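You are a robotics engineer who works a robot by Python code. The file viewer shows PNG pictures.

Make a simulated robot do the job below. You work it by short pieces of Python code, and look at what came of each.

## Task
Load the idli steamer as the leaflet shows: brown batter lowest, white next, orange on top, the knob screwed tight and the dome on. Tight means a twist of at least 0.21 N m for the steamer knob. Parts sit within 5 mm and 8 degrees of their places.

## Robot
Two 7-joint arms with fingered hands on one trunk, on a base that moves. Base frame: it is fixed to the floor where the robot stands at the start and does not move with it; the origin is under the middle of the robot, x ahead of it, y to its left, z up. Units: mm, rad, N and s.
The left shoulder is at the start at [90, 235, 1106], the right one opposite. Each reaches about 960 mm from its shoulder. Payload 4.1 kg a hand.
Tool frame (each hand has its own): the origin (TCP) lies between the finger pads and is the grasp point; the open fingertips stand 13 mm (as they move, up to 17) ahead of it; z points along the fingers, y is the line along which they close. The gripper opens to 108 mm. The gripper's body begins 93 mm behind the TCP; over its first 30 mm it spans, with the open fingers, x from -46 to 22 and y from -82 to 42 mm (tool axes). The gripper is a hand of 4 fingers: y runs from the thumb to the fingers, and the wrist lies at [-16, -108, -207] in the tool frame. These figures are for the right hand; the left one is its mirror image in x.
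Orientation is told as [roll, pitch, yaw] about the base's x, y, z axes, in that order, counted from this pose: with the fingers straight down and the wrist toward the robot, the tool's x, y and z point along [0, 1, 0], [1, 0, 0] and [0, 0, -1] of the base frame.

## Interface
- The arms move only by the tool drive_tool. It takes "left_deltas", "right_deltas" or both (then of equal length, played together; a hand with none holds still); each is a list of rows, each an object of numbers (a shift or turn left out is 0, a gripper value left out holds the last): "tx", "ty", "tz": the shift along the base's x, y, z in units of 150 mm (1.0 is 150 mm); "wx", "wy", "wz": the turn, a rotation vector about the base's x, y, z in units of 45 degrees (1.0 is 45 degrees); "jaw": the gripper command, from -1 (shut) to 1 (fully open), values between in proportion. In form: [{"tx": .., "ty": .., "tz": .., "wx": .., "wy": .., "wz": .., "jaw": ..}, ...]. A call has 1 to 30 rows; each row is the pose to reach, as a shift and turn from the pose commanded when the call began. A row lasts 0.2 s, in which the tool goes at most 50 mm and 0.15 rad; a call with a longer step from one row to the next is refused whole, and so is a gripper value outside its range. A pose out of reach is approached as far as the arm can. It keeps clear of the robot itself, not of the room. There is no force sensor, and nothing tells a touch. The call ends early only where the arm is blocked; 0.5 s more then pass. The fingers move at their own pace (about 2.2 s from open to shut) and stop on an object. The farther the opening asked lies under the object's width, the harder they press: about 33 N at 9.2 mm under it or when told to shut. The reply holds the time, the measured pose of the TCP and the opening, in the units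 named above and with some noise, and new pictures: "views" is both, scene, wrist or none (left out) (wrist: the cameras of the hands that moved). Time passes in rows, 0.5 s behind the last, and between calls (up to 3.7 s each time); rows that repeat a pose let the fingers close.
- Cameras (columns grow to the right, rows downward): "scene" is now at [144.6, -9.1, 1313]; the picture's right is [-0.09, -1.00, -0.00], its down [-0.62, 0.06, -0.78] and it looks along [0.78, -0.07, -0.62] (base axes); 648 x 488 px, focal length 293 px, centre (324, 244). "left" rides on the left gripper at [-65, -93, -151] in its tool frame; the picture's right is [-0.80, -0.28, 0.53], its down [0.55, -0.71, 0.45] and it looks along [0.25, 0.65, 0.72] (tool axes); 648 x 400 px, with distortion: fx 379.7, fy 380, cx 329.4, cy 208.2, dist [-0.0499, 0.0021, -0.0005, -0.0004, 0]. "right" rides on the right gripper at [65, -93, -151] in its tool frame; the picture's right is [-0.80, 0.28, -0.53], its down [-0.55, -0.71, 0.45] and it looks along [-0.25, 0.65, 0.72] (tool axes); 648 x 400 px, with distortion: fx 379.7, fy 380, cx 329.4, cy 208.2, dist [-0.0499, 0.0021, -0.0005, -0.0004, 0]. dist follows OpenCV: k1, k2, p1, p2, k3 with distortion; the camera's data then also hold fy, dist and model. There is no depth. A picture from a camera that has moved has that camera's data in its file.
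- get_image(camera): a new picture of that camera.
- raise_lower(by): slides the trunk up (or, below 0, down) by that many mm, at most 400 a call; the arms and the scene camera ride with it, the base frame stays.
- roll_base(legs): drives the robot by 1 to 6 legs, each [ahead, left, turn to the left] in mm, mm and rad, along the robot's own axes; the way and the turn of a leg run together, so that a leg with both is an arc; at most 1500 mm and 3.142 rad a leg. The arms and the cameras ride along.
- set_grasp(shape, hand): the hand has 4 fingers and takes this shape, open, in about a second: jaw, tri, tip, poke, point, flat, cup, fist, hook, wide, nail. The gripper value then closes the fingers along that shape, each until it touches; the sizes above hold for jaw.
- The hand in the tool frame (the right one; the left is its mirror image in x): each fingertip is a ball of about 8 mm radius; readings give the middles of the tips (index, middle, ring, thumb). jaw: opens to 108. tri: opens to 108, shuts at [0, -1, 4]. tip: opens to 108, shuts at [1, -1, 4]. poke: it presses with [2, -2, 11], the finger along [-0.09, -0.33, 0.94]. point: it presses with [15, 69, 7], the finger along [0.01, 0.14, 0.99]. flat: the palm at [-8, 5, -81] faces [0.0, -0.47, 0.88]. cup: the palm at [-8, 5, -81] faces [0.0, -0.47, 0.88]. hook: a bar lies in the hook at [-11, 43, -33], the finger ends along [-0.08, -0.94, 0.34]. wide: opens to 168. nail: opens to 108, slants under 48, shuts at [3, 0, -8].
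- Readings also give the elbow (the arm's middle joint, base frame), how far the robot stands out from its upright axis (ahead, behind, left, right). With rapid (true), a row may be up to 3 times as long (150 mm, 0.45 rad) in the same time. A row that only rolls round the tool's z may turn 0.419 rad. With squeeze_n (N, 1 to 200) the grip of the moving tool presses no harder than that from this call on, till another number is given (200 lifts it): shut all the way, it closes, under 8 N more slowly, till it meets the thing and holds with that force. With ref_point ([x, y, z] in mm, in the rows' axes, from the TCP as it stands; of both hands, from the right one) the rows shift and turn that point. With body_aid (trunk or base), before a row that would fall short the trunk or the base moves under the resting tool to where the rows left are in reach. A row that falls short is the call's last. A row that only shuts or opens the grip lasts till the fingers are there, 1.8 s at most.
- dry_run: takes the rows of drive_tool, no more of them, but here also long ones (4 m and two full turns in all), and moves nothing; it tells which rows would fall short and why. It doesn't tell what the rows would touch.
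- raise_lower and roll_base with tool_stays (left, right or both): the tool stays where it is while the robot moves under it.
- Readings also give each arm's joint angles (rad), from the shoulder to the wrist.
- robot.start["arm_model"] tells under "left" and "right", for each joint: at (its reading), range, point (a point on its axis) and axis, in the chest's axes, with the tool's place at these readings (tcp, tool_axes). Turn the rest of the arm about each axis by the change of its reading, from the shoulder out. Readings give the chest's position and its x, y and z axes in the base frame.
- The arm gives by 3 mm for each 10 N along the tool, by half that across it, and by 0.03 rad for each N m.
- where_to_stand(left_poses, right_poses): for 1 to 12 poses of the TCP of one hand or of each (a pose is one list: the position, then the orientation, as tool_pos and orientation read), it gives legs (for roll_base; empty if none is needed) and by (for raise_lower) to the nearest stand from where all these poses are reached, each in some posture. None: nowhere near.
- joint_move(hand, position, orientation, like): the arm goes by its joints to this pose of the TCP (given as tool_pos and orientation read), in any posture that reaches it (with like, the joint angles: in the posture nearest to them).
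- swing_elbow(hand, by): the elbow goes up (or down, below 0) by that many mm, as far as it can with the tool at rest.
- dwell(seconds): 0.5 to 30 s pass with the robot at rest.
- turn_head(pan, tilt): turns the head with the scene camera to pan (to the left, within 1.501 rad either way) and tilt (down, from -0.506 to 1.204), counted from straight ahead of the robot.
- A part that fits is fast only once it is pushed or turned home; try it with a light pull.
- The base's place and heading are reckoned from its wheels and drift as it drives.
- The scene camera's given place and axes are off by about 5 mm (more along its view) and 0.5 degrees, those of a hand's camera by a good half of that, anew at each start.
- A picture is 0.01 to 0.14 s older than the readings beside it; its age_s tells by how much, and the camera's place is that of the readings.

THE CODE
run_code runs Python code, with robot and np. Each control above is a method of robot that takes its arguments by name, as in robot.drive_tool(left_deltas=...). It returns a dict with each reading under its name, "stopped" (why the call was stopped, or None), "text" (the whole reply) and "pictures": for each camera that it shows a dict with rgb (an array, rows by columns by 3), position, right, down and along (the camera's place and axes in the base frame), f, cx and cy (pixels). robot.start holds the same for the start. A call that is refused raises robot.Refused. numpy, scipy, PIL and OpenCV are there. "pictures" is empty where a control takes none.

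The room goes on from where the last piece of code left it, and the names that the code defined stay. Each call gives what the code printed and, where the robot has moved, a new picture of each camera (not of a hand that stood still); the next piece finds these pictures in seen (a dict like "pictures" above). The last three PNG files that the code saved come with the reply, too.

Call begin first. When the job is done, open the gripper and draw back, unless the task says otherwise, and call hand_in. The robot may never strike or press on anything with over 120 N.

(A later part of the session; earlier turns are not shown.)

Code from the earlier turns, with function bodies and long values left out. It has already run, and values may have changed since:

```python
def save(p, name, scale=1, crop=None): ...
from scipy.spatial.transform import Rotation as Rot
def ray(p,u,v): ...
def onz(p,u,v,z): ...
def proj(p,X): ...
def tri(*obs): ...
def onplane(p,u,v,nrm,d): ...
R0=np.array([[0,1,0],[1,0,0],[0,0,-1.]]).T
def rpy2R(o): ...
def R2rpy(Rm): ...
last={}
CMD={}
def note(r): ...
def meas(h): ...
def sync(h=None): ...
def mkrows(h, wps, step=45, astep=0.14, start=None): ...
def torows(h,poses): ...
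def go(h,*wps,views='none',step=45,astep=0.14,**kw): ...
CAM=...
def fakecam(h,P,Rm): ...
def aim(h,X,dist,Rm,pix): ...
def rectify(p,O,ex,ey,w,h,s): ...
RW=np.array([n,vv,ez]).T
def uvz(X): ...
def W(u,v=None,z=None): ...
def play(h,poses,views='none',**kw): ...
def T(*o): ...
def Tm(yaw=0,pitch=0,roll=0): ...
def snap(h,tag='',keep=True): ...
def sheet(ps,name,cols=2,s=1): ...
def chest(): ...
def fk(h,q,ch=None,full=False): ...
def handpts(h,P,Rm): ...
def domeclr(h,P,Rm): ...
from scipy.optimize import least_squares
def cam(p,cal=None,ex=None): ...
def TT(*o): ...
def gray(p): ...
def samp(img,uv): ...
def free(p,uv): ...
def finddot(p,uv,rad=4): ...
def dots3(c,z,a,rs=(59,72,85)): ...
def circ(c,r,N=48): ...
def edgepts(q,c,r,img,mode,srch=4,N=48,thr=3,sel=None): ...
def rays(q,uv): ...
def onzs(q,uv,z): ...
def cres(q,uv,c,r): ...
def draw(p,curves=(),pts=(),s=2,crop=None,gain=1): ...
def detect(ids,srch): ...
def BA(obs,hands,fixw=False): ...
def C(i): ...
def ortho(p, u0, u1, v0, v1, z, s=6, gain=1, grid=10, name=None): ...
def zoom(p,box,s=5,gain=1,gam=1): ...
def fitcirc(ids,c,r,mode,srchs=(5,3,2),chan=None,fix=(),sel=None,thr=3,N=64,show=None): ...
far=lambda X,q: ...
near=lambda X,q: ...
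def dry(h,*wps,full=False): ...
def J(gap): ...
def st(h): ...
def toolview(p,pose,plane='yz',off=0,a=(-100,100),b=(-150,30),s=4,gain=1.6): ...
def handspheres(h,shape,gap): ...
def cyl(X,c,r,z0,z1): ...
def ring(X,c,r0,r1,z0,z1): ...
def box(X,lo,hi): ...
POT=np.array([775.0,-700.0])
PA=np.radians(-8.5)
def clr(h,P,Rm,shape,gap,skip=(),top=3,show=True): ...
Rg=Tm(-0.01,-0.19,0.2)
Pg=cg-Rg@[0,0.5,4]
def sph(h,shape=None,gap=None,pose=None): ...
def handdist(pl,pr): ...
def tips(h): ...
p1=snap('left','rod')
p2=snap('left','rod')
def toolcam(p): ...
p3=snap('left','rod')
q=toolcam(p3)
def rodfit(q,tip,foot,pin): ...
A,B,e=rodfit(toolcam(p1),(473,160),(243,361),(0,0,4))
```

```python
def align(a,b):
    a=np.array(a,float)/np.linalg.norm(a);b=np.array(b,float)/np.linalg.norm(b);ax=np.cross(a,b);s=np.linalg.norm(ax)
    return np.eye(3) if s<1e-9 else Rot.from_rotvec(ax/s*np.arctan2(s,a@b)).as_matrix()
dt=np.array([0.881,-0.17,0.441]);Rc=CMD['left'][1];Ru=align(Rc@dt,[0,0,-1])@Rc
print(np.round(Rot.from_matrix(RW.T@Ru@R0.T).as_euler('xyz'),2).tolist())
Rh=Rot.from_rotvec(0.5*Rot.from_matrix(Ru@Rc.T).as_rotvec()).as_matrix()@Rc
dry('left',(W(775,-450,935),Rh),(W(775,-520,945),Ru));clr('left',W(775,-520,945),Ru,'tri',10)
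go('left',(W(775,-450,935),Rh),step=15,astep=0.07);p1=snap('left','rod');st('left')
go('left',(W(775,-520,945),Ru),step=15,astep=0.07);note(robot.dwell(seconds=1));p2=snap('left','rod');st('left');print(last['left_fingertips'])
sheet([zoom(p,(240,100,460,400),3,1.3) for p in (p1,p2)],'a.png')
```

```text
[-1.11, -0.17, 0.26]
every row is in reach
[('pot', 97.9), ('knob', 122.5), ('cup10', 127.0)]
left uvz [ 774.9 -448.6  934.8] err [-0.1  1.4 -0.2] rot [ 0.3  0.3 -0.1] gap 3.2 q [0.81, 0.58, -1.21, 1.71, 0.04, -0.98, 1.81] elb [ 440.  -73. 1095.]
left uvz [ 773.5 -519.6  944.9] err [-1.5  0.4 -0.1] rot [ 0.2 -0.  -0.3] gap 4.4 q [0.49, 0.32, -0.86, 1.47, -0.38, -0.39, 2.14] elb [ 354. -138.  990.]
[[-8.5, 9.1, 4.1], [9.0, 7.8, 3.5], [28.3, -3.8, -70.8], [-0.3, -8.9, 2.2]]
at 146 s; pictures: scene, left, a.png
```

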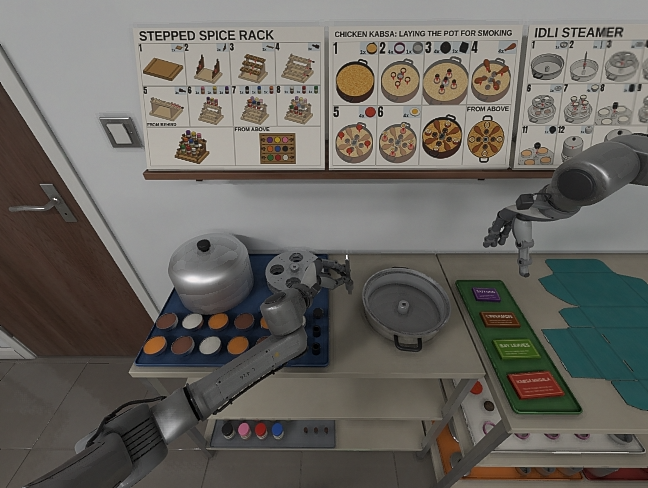

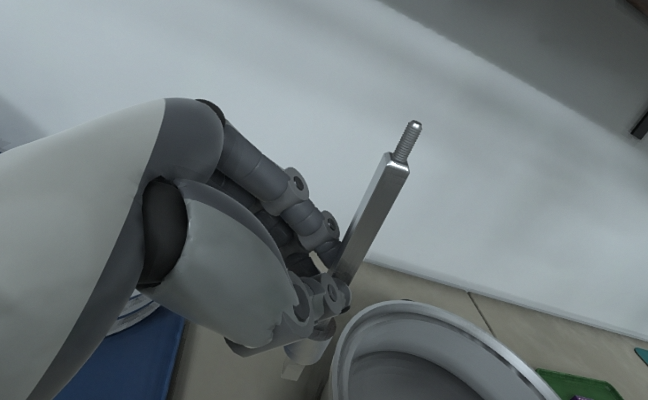

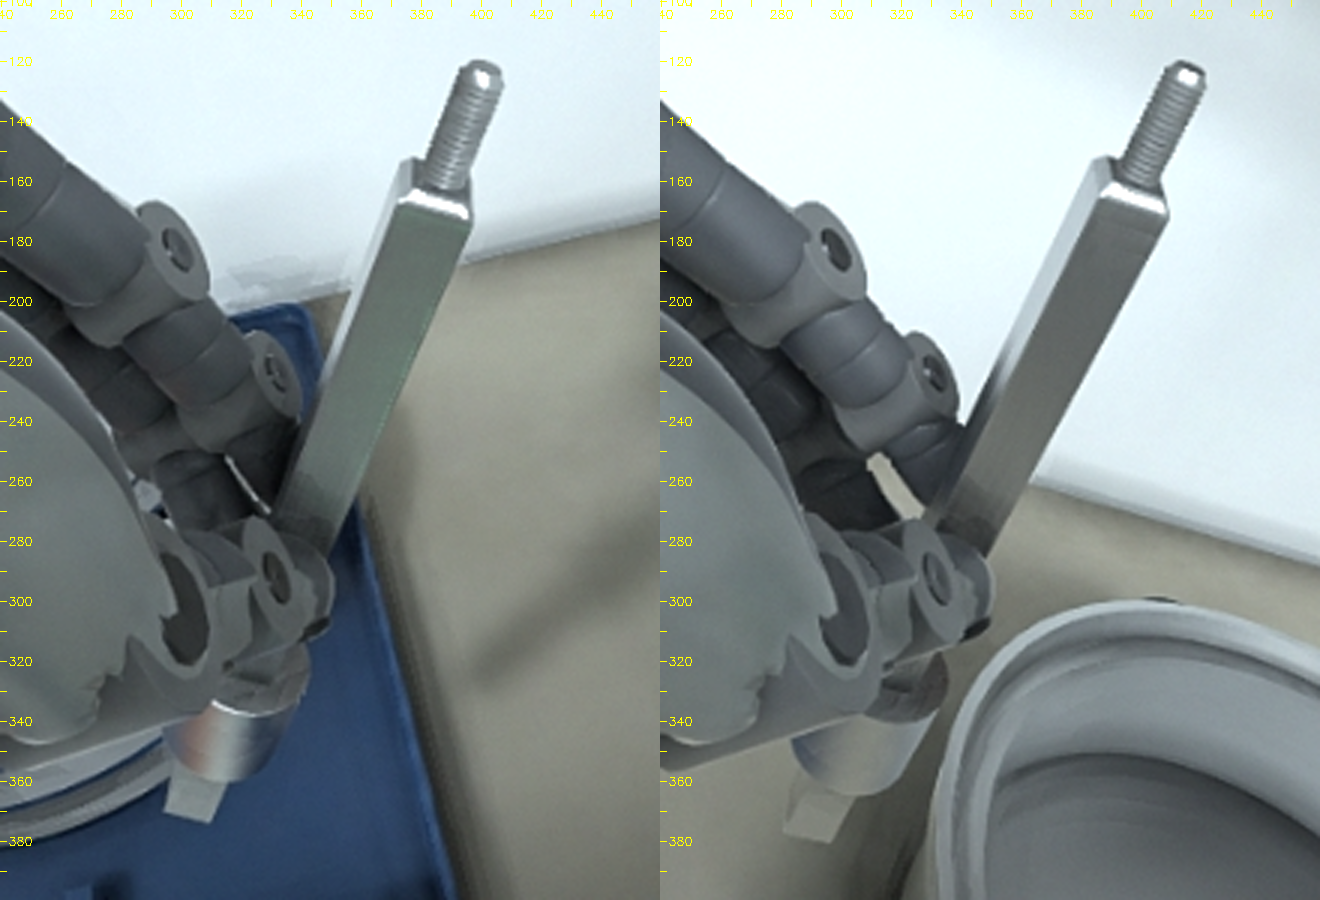

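```python
go('right',(W(560,-900,1130),Tm(0.1,-0.3,0.3)));st('right')
q=np.array(last['right_joint angles']);ql=q.copy();ql[4]+=np.pi;ql[5]*=-1;ql[6]+=np.pi
mx=[]
for t in np.linspace(0,1,11):
    P,Rm=fk('right',q+(ql-q)*t);mx.append(uvz(P))
print(np.array(mx))
```

```text
NOTE None ['right hand out of reach, approached as far as the arm can: row 5 (row 5: joint 7 at its end (1 is at the shoulder); short by 18.0 mm and 0.087 rad)'] err 17.52632394744276
Traceback (most recent call last):
  File "code41", line 2, in <module>
    go('right',(W(560,-900,1130),Tm(0.1,-0.3,0.3)));st('right')
    ~~^^^^^^^^^^^^^^^^^^^^^^^^^^^^^^^^^^^^^^^^^^^^^
  File "code5", line 45, in go
    return play(h,mkrows(h,wps,step,astep),views,**kw)
  File "code12", line 17, in play
    sync(h);raise RuntimeError('move ended early')
            ^^^^^^^^^^^^^^^^^^^^^^^^^^^^^^^^^^^^^^
RuntimeError: move ended early
at 150 s; pictures: scene, right
```

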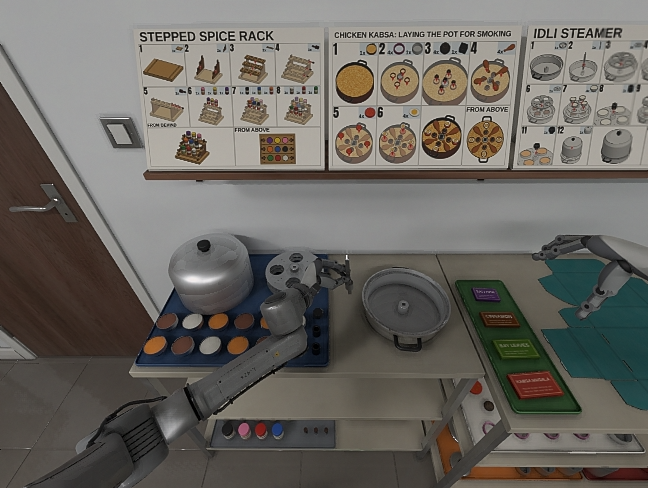

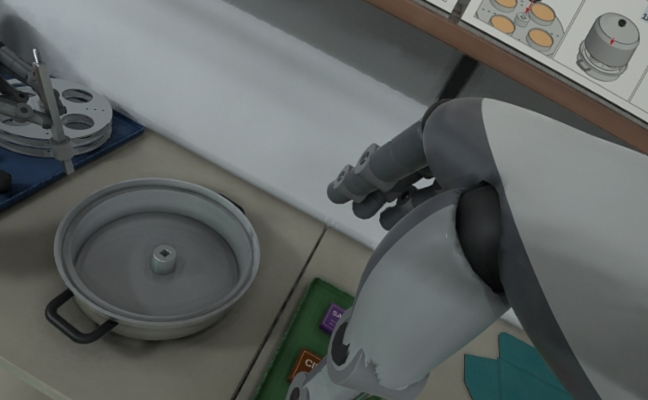

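```python
st('right')
q=np.array(last['right_joint angles']);ql=q.copy();ql[4]+=np.pi;ql[5]*=-1;ql[6]+=np.pi
for t in np.linspace(0,1,11):
    P,Rm=fk('right',q+(ql-q)*t);print(uvz(P),clr('right',P,Rm,'jaw',108,show=False,top=1))
```

```text
right uvz [ 576.1 -894.3 1126.2] err [0. 0. 0.] rot [0. 0. 0.] gap 104.7 q [-0.22, 1.32, 0.36, 1.94, -1.6, 0.89, -3.0] elb [  123. -1073.  1222.]
[ 571.9 -891.5 1128.8] [('shelf', 207.5249163485829)]
[ 583.5 -840.5 1211.4] [('shelf', 193.779653823098)]
[ 595.9 -834.4 1305.3] [('shelf', 184.96256461652422)]
[ 611.6 -873.9 1385.7] [('shelf', 171.55763665105871)]
[ 630.7 -946.  1431. ] [('shelf', 156.87864167995156)]
[  650.2 -1028.2  1429.4] [('shelf', 142.82237738836625)]
[  665.2 -1095.9  1383.3] [('shelf', 132.3322123398118)]
[  670.1 -1130.5  1307.3] [('shelf', 128.20525137782693)]
[  661.4 -1124.4  1223.3] [('shelf', 129.99956207470018)]
[  638.  -1082.1  1152.8] [('shelf', 144.57082469780036)]
[  602.1 -1017.   1110.5] [('shelf', 180.96718468587176)]
at 150 s; pictures: none, as the robot has not moved
```

```python
def jmove(h,P,Rm,like=None):
    kw=dict(hand=h,position=[float(x) for x in P],orientation=[float(x) for x in R2rpy(Rm)])
    if like is not None: kw['like']=[float(x) for x in like]
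    r=note(robot.joint_move(**kw));CMD[h]=(np.array(P,float),Rm)
    extra=[l for l in r['text'].split('\n') if not l.startswith(('clock','left_','right_','trunk travel','robot x','stands out','chest ','head pan','right joints allow','left joints allow'))]
    print(r['stopped'],extra);st(h)
    if np.linalg.norm(meas(h)[0]-P)>8: sync(h)
try: jmove('right',W(600,-1000,1130),Tm(0.1,-0.25,0.25),[0.3,1.3,-0.3,1.8,1.2,-0.8,0.3])
except robot.Refused as e: print('refused',e)
```

```text
None []
right uvz [ 599.7 -999.8 1129.7] err [-0.3  0.2 -0.3] rot [ 0.1 -0.1  0. ] gap 104.7 q [-0.32, 1.4, 0.4, 2.01, 1.56, -0.79, 0.2] elb [  105. -1074.  1252.]
at 154 s; pictures: scene, right
```

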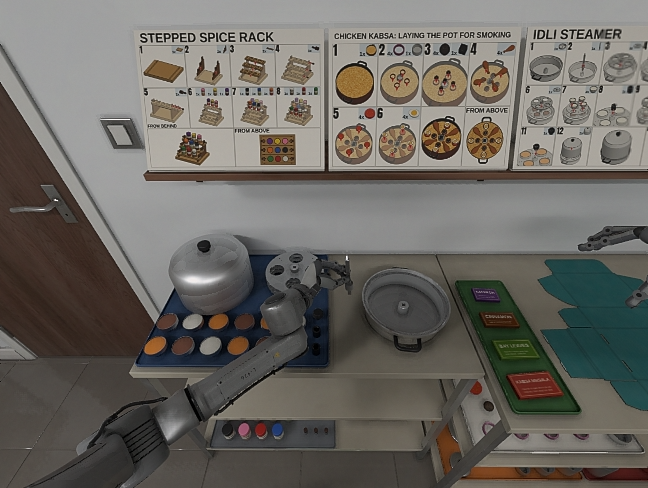

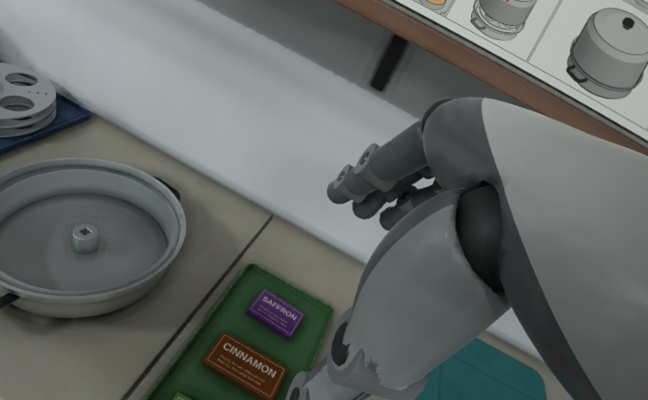

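```python
p=snap('left','rod');A,B,e=rodfit(toolcam(p),(416,124),(290,376),(0,0,4));dt=(B-A)/174;print(A,B,dt*100)
Rc=CMD['left'][1];Ru=align(Rc@dt,[0,0,-1])@Rc
yv=RW.T@Ru@[0,1,0];print('y dir',np.degrees(np.arctan2(yv[1],yv[0])))
Ru=Rot.from_rotvec([0,0,PA-np.arctan2(yv[1],yv[0])]).as_matrix()@Ru
foot=B.copy()
Pt=W(POT[0],POT[1],845)-Ru@foot;print(uvz(Pt));clr('left',Pt,Ru,'tri',10)
go('left',(W(775,-560,965),Ru),(Pt+[0,0,35],Ru),(Pt,Ru),step=20,astep=0.07);st('left')
VA=(Tm(0.0,-0.35,0.05),320,(150,215));VB=(Tm(1.25,-0.3,0.1),320,(150,215))
for Rv,d,px in (VA,VB):
    P=aim('right',W(775,-700,870),d,Rv,px);print(uvz(P),uvz(P+Rv@CAM['right'][0]),handdist(meas('left'),(P,Rv)));clr('right',P,Rv,'jaw',108);dry('right',(P,Rv))
```

```text
[-73.9   8.  -45.1] [68.7 -9.9 52.9] [ 82.  -10.3  56.3]
y dir 13.989831471139004
[ 776.6 -695.5  932.2]
[('pot', 93.6), ('boss', 97.0), ('floor', 129.5)]
left uvz [ 776.  -694.7  931.5] err [-0.6  0.7 -0.7] rot [ 0.  -0.1 -0.1] gap 4.4 q [0.96, 0.17, -1.29, 1.06, 0.1, -0.18, 2.05] elb [ 474. -238. 1086.]
[ 683.9 -806.7  972.8] [ 542.8 -749.  1084.7] 97.9451839161541
[('pot', 109.9), ('floor', 154.9), ('boss', 185.0)]
every row is in reach
[ 855.7 -815.6  971.9] [ 765.3 -929.  1093.3] 84.59852446838133
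[('shelf', 5.5), ('pot', 111.1), ('wall', 113.7)]
right hand would fall short: row 1 (row 1: the arm is stretched; short by 31.0 mm and 0.105 rad; no clear posture reaches the last pose from here; it does with the base 100.0 mm ahead and 0.0 to the left; it does with the tool turned by [-0.017, -0.506, -0.157] rad about the base axes; with body_aid the robot looks for a place from which the rows are in reach)
at 158 s; pictures: scene, left
```

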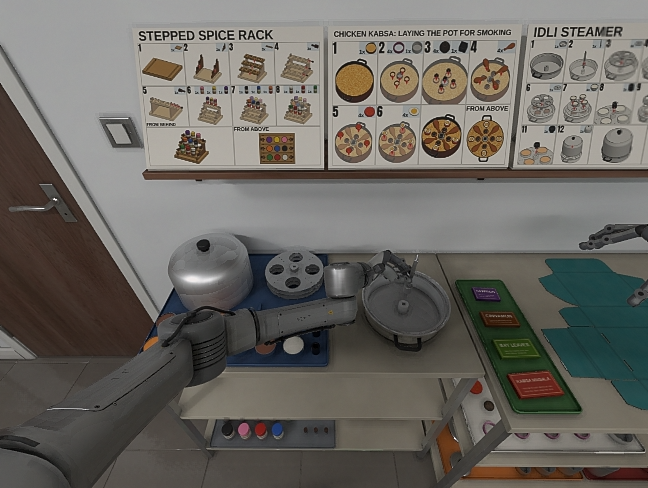

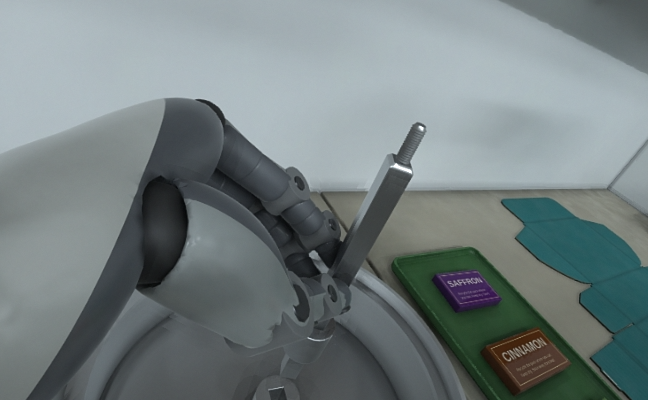

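```python
VA=(Tm(-0.05,-0.5,0.0),310,(150,215));VB=(Tm(0.85,-0.45,0.1),320,(150,215))
PV={}
for nm,(Rv,d,px) in (('A',VA),('B',VB)):
    P=aim('right',W(775,-700,875),d,Rv,px);print(uvz(P),uvz(P+Rv@CAM['right'][0]),handdist(meas('left'),(P,Rv)));clr('right',P,Rv,'jaw',108);dry('right',(P,Rv));PV[nm]=(P,Rv)
go('right',(W(700,-900,1020),PV['B'][1]),PV['B']);note(robot.dwell(seconds=0.5));st('right');pB=snap('right','rodB')
go('right',(W(720,-850,980),Tm(0.4,-0.5)),PV['A']);note(robot.dwell(seconds=0.5));st('right');pA=snap('right','rodA');pL=snap('left','rodL')
sheet([zoom(pA,(40,60,260,330),4,1.4),zoom(pB,(40,60,260,330),4,1.4)],'a.png')
```

```text
[ 670.4 -794.   961.9] [ 519.2 -721.1 1048.8] 96.22562295096232
[('pot', 93.4), ('floor', 136.1), ('boss', 181.5)]
every row is in reach
[ 794.9 -848.6  963.2] [ 656.5 -930.4 1062.9] 98.52802408785324
[('pot', 100.8), ('shelf', 118.8), ('floor', 139.4)]
every row is in reach
right uvz [ 795.2 -847.8  965.2] err [0.4 0.8 2. ] rot [-0.  -0.  -0.1] gap 104.7 q [0.57, 0.84, -0.18, 1.25, 1.77, -1.1, -0.95] elb [ 356. -959. 1111.]
right uvz [ 669.5 -792.9  961.6] err [-0.9  1.1 -0.3] rot [ 0.3 -0.1  0.2] gap 104.7 q [-0.0, 0.34, -0.12, 2.14, -0.01, -0.97, 0.39] elb [ 170. -819.  943.]
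at 164 s; pictures: scene, right, a.png
```

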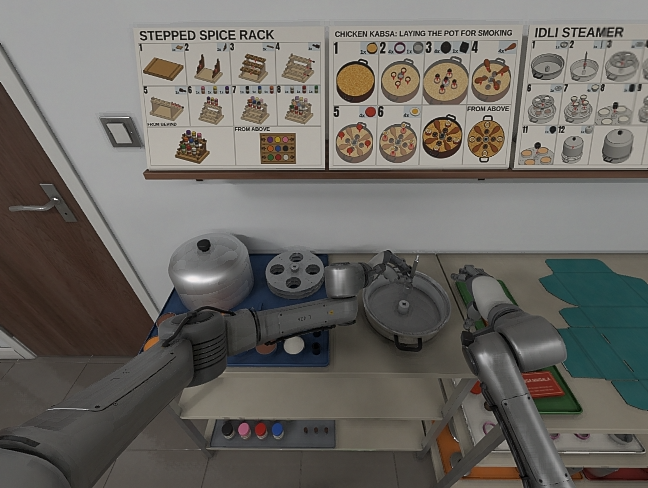

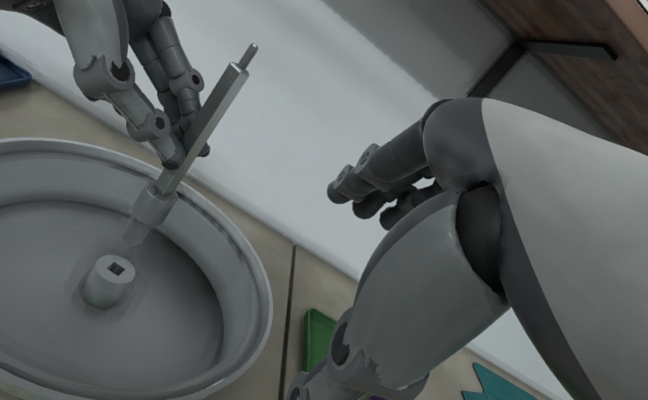

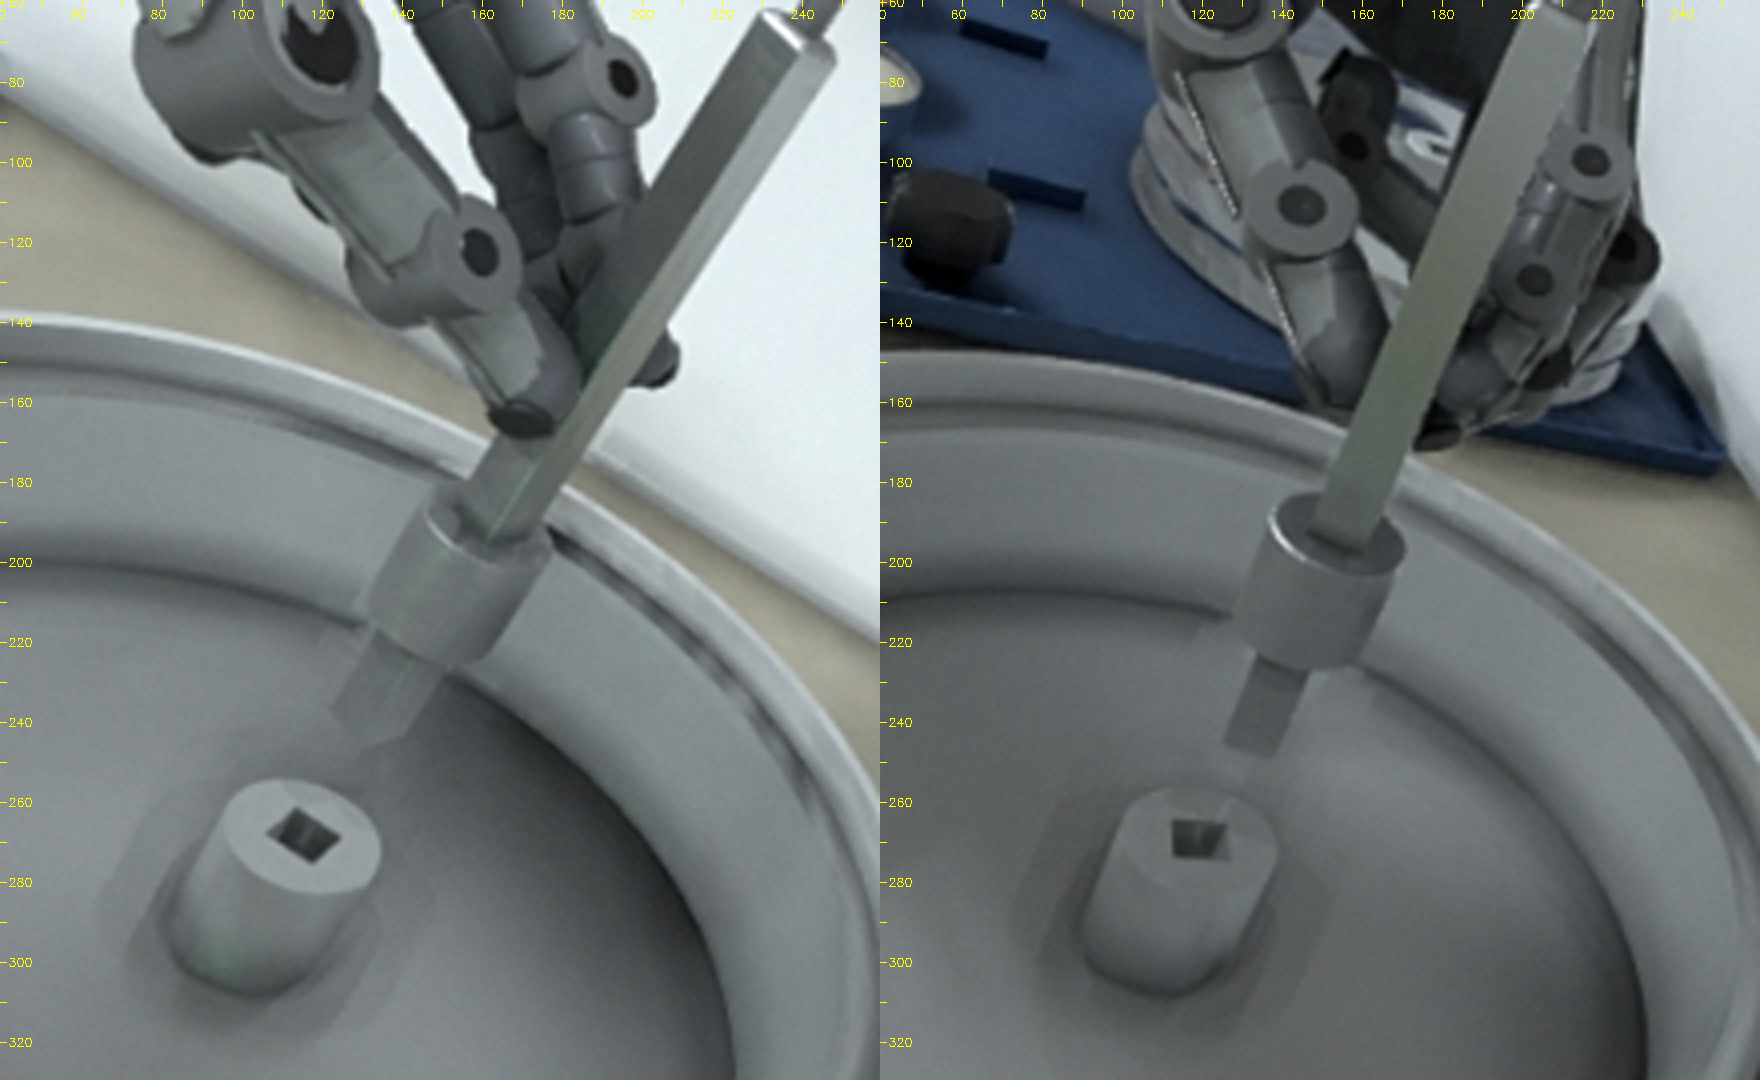

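```python
def rodT(x): return np.array(x[:3]),Rot.from_rotvec([x[3],x[4],0]).as_matrix()@Rot.from_rotvec([0,0,x[5]]).as_matrix()
def sq(z,a=5): return np.array([[a,a,z],[-a,a,z],[-a,-a,z],[a,-a,z]],float)
def rodcurves(x):
    o,M=rodT(x);cs=[sq(0.8),sq(53.5),sq(157.2),circ([0,0,28.5],12),circ([0,0,53.5],12),circ([0,0,173],3)]
    for k in range(4): cs+= [np.array([sq(0.8)[k],sq(28.5)[k]]),np.array([sq(53.5)[k],sq(157.2)[k]])]
    return [o+c@M.T for c in cs]
def sockcurves(c=None,z=818): 
    c=POT if c is None else c
    M=Rot.from_rotvec([0,0,PA]).as_matrix();return [np.array([*c,z])+sq(0,5.4)@M.T,circ([*c,z],15)]
def fitpts(obs,x0,Tf):
    def f(x):
        o,M=Tf(x);return np.concatenate([proj(cam(p),o+M@np.array(X,float))-np.array(uv) for p,X,uv in obs])
    s=least_squares(f,x0,x_scale='jac',loss='soft_l1');return s.x,s.fun
obs=[(pA,(-5,-5,53.5),(162,195)),(pA,(-5,-5,157.2),(240.7,71.5)),(pA,(-5,-5,.8),(130,246.5)),(pA,(-5,5,.8),(122,237.5)),(pA,(5,-5,.8),(140.3,243.5)),(pA,(0,0,174),(254,45.5)),
(pB,(-5,-5,53.5),(149,191.3)),(pB,(5,-5,53.5),(160.7,196.5)),(pB,(-5,-5,.8),(125.5,245)),(pB,(5,-5,.8),(138,249)),(pL,(0,0,174),(420,125))]
xr,e=fitpts(obs,[775,-700,845,0,0,-0.4],rodT);print(xr[:3],np.degrees(xr[3:]),e)
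def showrod(xr,ps,boxes,s=4): sheet([draw(p,rodcurves(xr)+sockcurves(),[],s,b,1.4) for p,b in zip(ps,boxes)],'a.png',len(ps))
showrod(xr,[pA,pB,pL],[(80,30,270,310),(80,20,250,310),(250,110,440,400)],3.4)
```

```text
[ 778.1 -698.6  845. ] [  0.7  -1.5 -25.9] [-0.3  0.7 -0.6  0.7  0.3 -0.2 -0.2 -0.4  0.2 -0.6 -0.3 -0.1 -2.5  1.4 -0.2  1.4 -0.2 -0.4  0.5 -0.2  0.2 -4.1]
at 164 s; pictures: a.png
```

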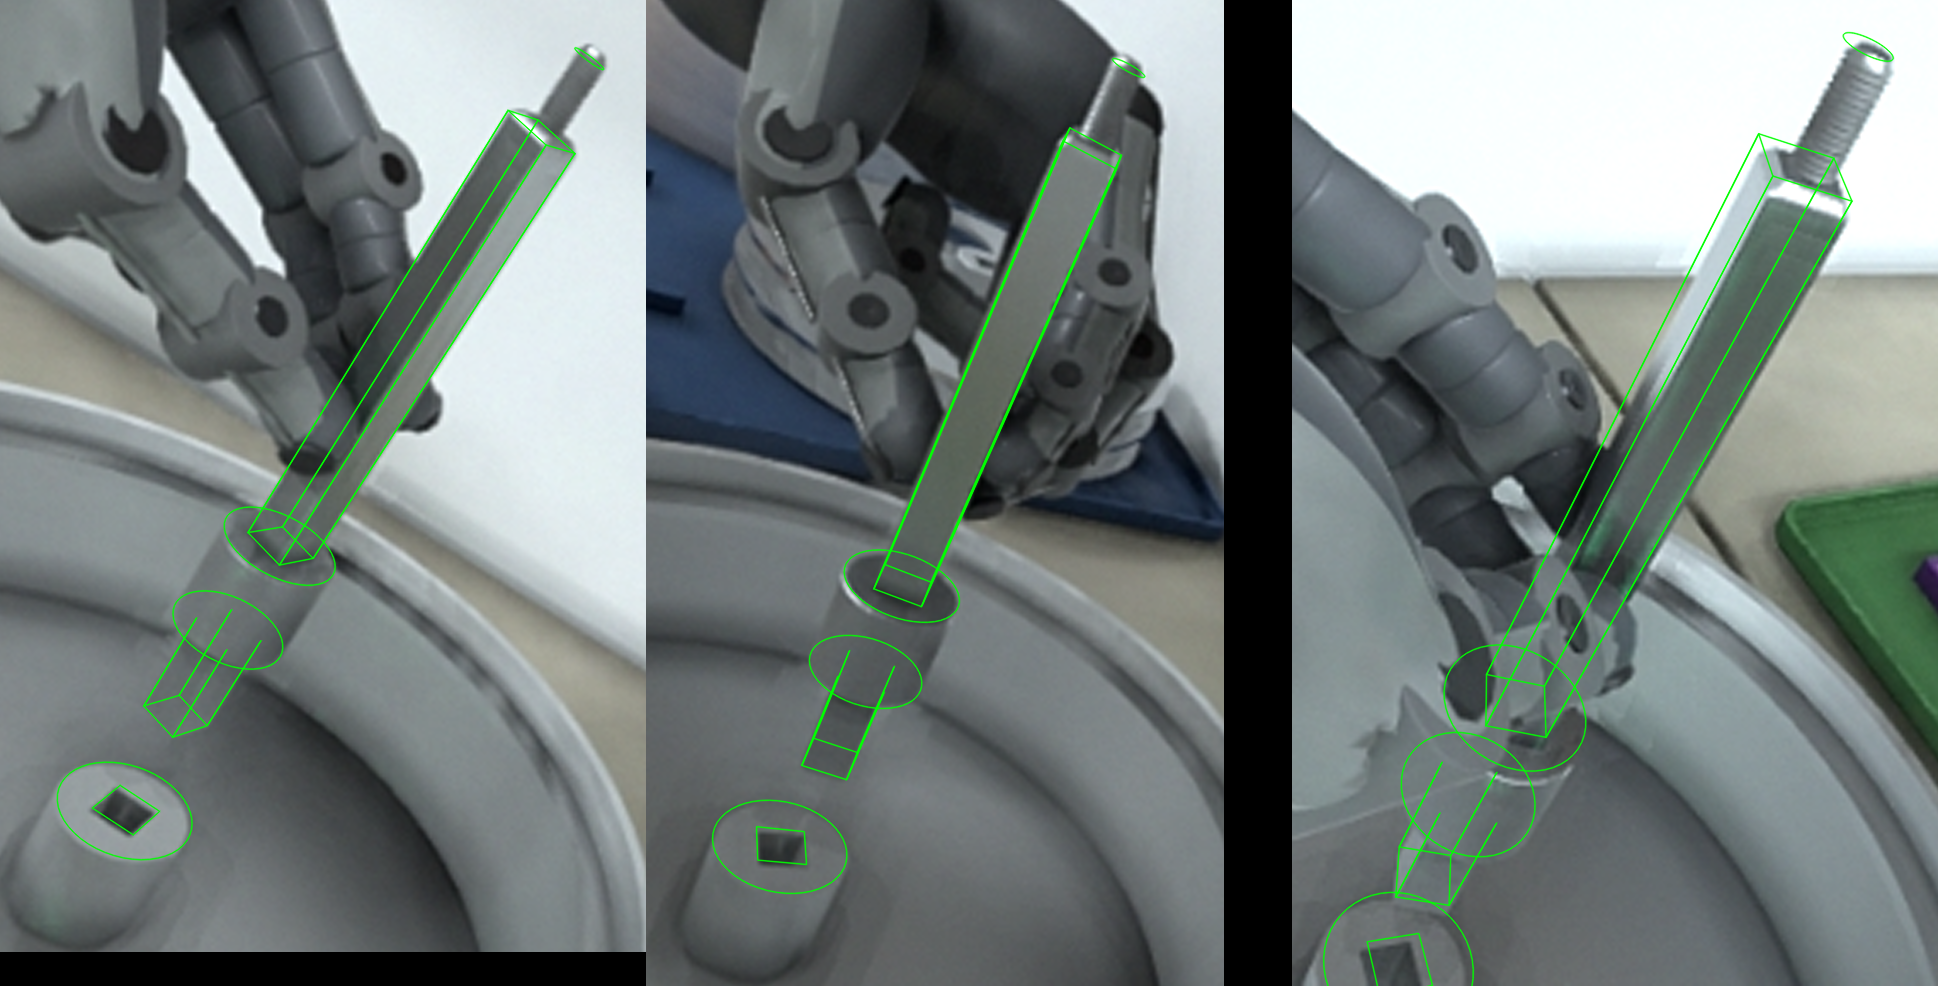

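```python
def objmove(h,o,M,o2,M2):
    # rigid move that takes object pose (o,M) to (o2,M2), table frame; returns new commanded TCP pose
    P,Rm=CMD[h];D=RW@M2@M.T@RW.T;return W(o2)+D@(P-W(o)),D@Rm
Rz=lambda a:Rot.from_rotvec([0,0,a]).as_matrix()
o,M=rodT(xr);P2,R2=objmove('left',o,M,[*POT,824],Rz(PA));clr('left',P2,R2,'tri',10)
go('left',(P2+[0,0,15],R2),(P2,R2),step=8,astep=0.05);note(robot.dwell(seconds=0.5));st('left')
xr=np.array([*POT,824,0,0,PA])
pA=snap('right','rodA')
go('right',(W(720,-850,980),Tm(0.4,-0.5)),PV['B']);note(robot.dwell(seconds=0.5));pB=snap('right','rodB');pL=snap('left','rodL')
showrod(xr,[pA,pB,pL],[(80,50,270,310),(80,50,250,310),(250,110,440,400)],3.5)
sheet([zoom(pA,(80,190,170,300),10,1.6),zoom(pB,(80,190,170,300),10,1.6)],'b.png')
```

```text
[('pot', 75.1), ('boss', 75.6), ('floor', 108.1)]
left uvz [ 774.  -696.3  910.7] err [-0.5 -0.6 -0.4] rot [-0.   0.3 -0.2] gap 4.4 q [0.73, 0.0, -1.02, 1.06, -0.27, -0.46, 2.13] elb [ 409. -275. 1024.]
at 170 s; pictures: scene, right, left, a.png, b.png
```

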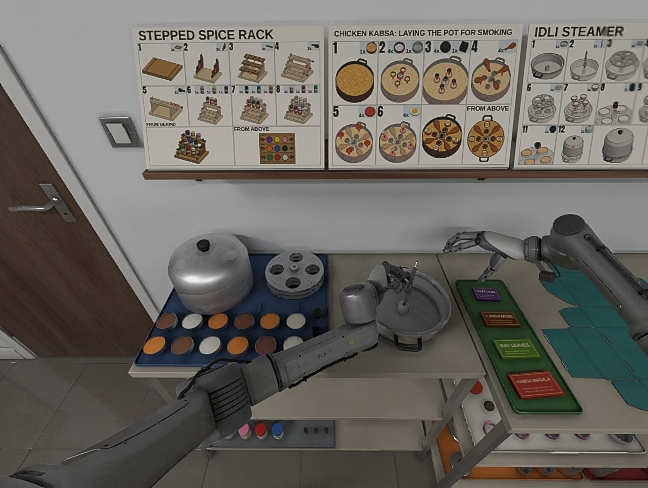

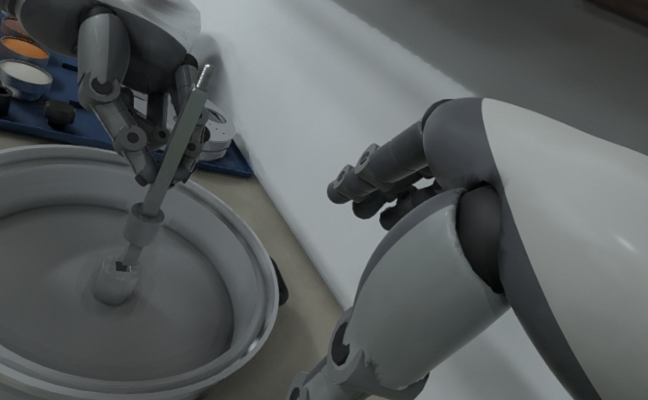

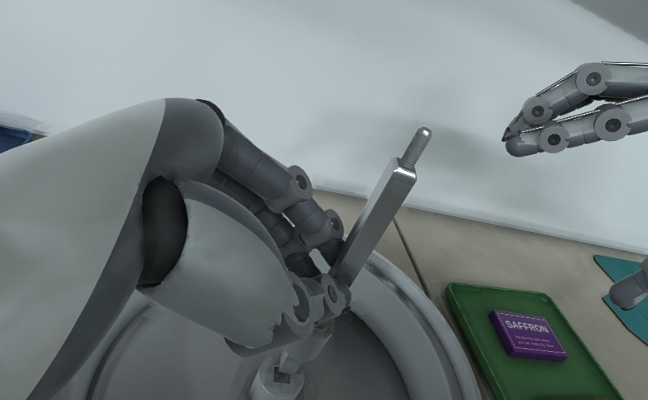

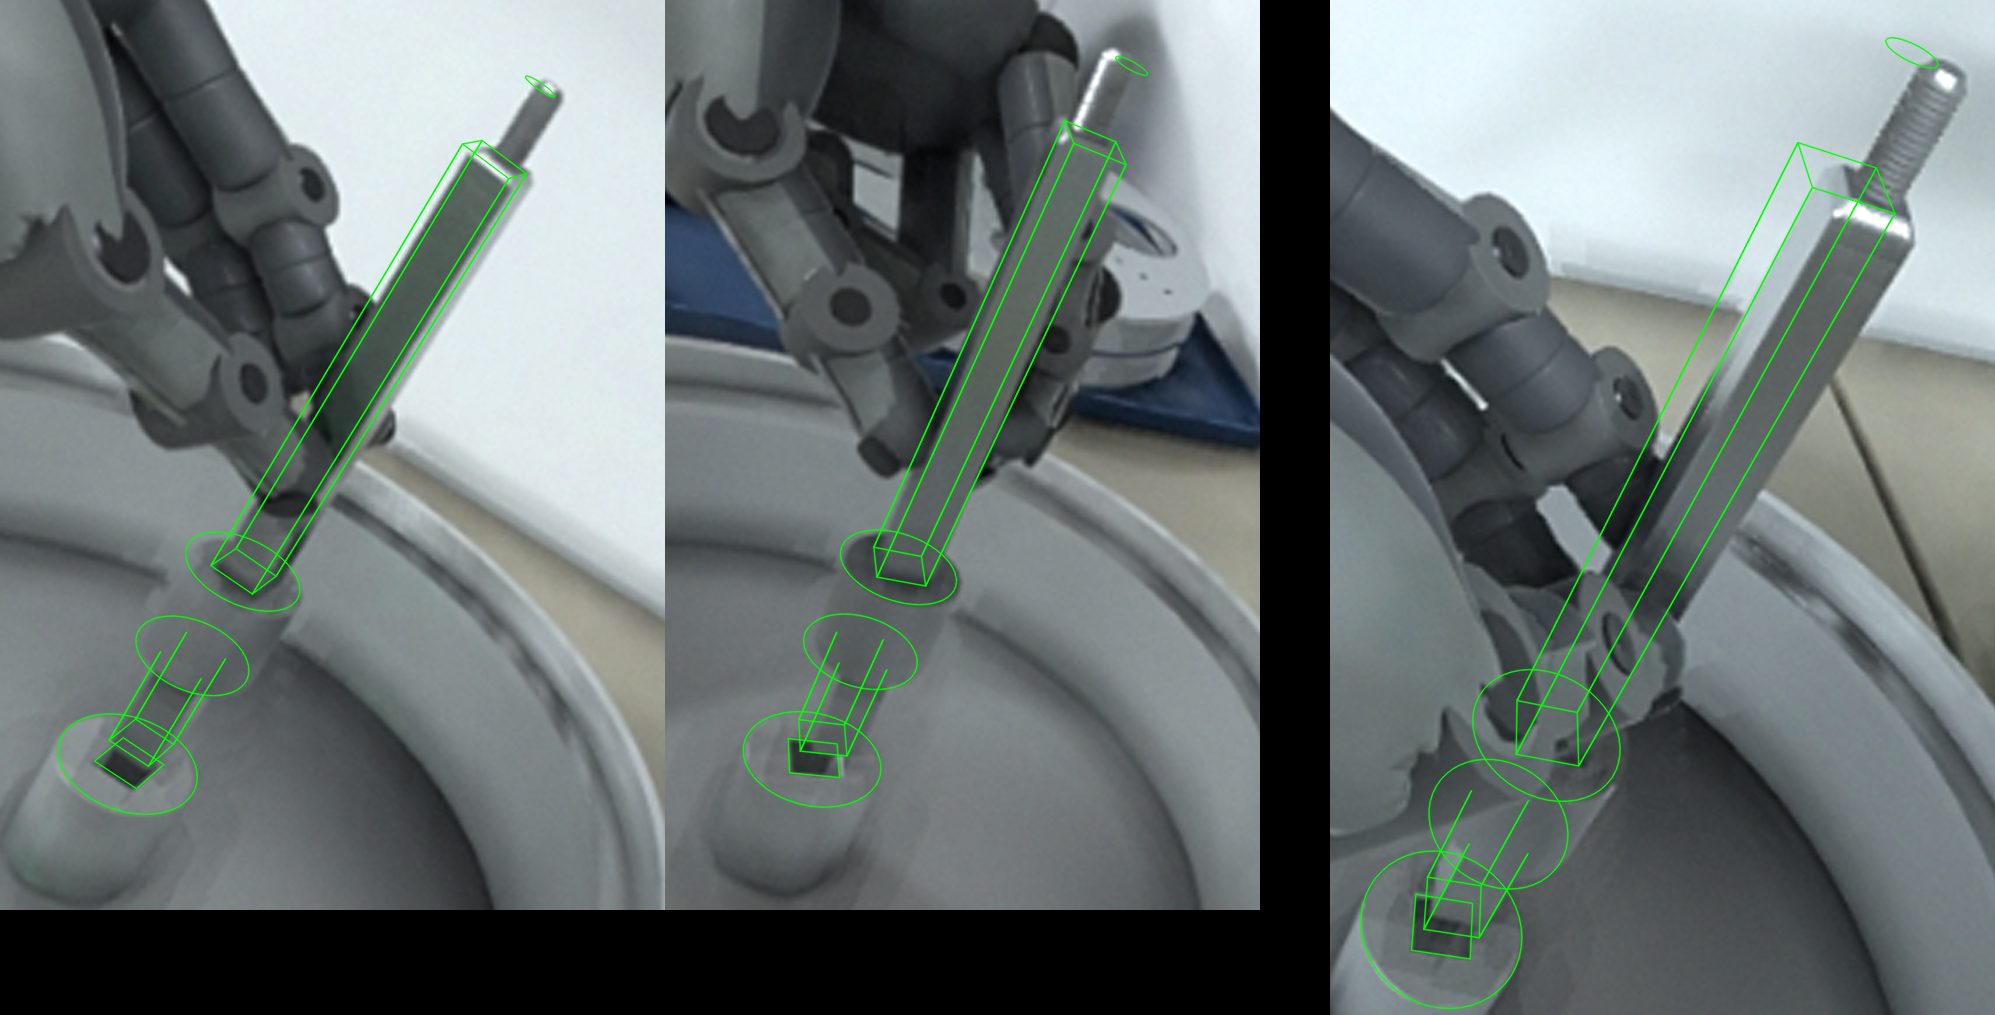

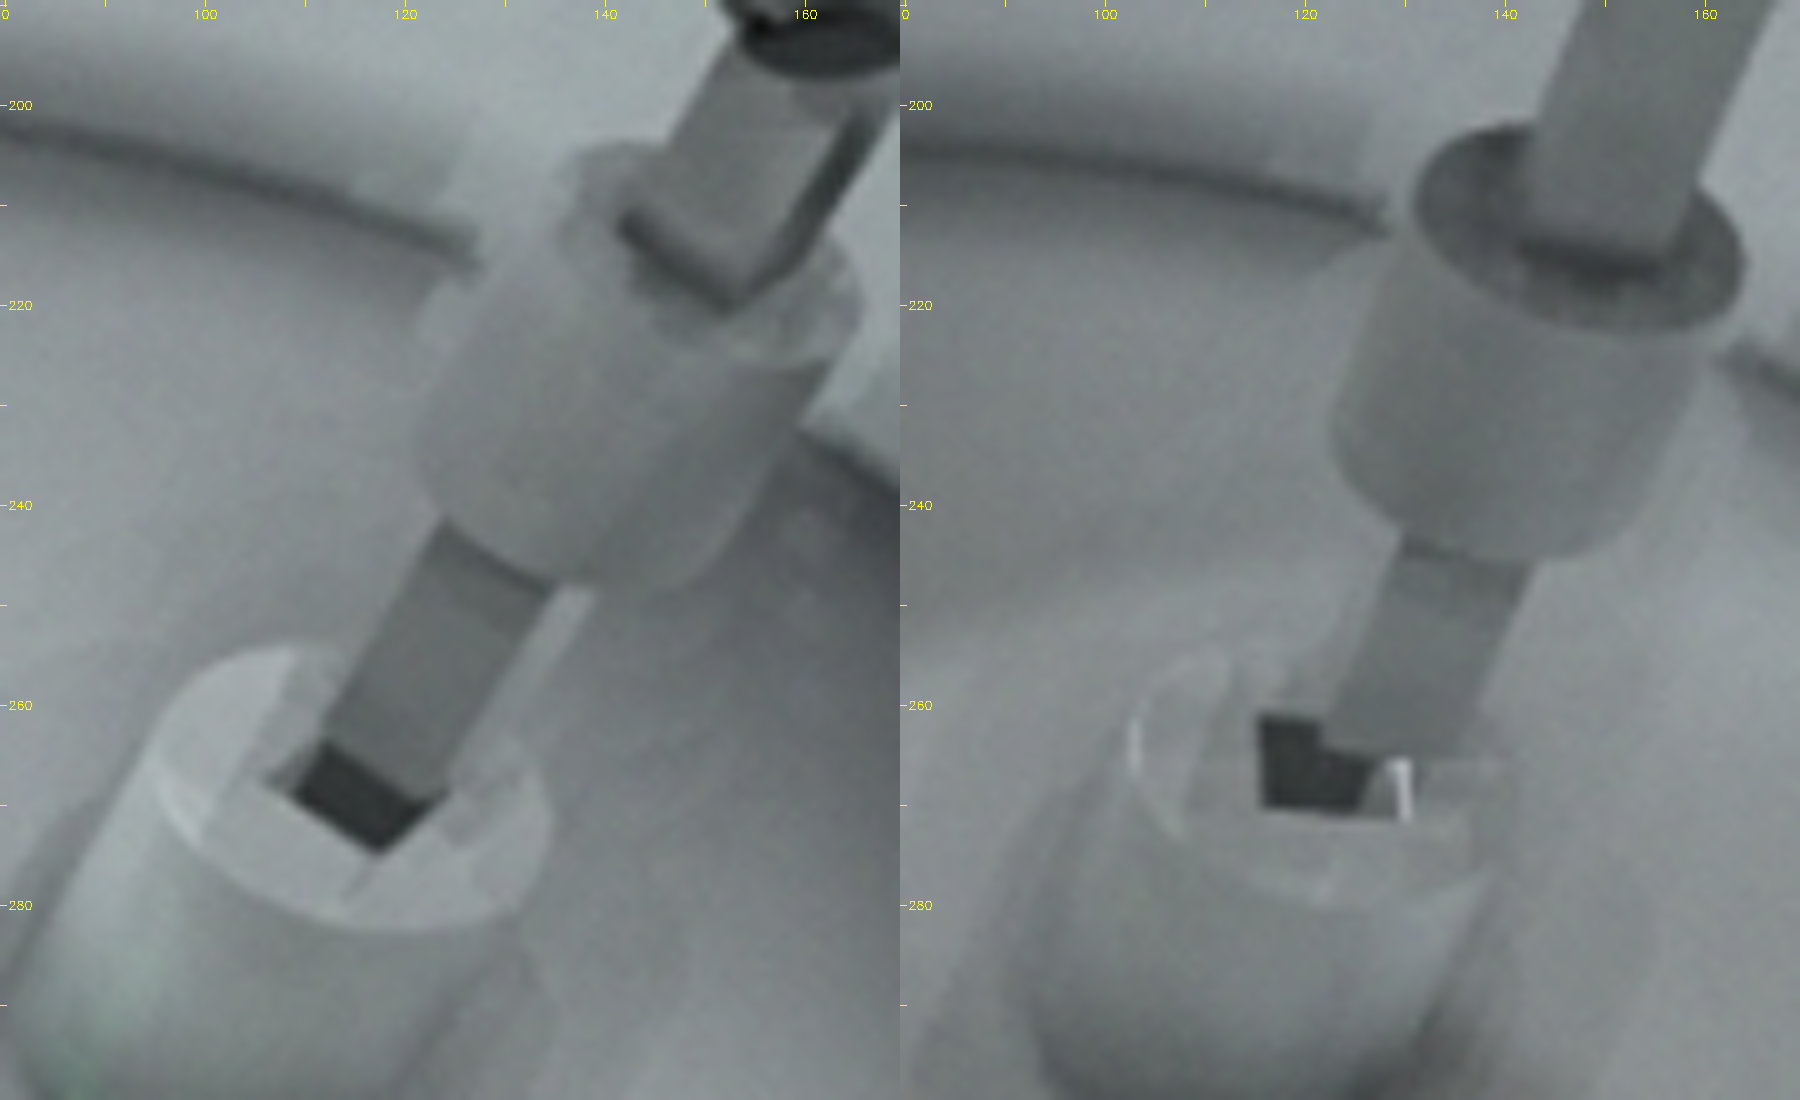

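```python
def sockshift(p,pts):
    d=[np.array(uv)-proj(cam(p),np.array([*POT,818])+Rz(PA)@np.array([a*5.45,b*5.45,0])) for (a,b),uv in pts];print('shift',np.array(d).tolist() and np.array(d));return np.mean(d,0)
sA=sockshift(pA,[((-1,-1),(117.5,275.2)),((-1,1),(105.7,267.6)),((1,-1),(124.7,268.7))])
sB=sockshift(pB,[((-1,1),(115.2,260.8)),((-1,-1),(115.5,270.3)),((1,-1),(130.7,271.7))])
obs=[(pA,X,np.array(uv)-sA) for X,uv in [((-5,5,.8),(111.7,263.3)),((-5,-5,.8),(121.5,269.5)),((-5,5,53.5),(141,211.7)),((-5,-5,53.5),(152,221.5)),((5,-5,53.5),(159.5,216.5)),((0,0,174),(236.3,74.4))]]
obs+=[(pB,X,np.array(uv)-sB) for X,uv in [((-5,-5,.8),(121.3,264)),((5,-5,.8),(134.3,265.7)),((-5,-5,53.5),(141.3,215)),((5,-5,53.5),(156,217.5)),((0,0,174),(207.2,65.2))]]
xr,e=fitpts(obs,xr,rodT);print(xr[:3],np.degrees(xr[3:]),e)
showrod(xr,[pA,pB,pL],[(80,50,270,310),(80,50,250,310),(250,110,440,400)],3.5)
```

```text
shift [[-1.1  0.3]
 [-0.7  0.6]
 [-1.7  0.7]]
shift [[ 0.6  0.3]
 [ 0.5 -0. ]
 [ 1.2 -0. ]]
[ 776.3 -701.1  824.7] [ 0.4 -2.1 -9.6] [ 0.2 -2.5  1.4 -1.1 -0.5  0.8  0.1 -0.6 -0.2 -1.  -0.4  1.6 -0.4  0.8  0.   0.3 -1.   0.2 -1.5  0.1  1.2 -0.5]
at 170 s; pictures: a.png
```

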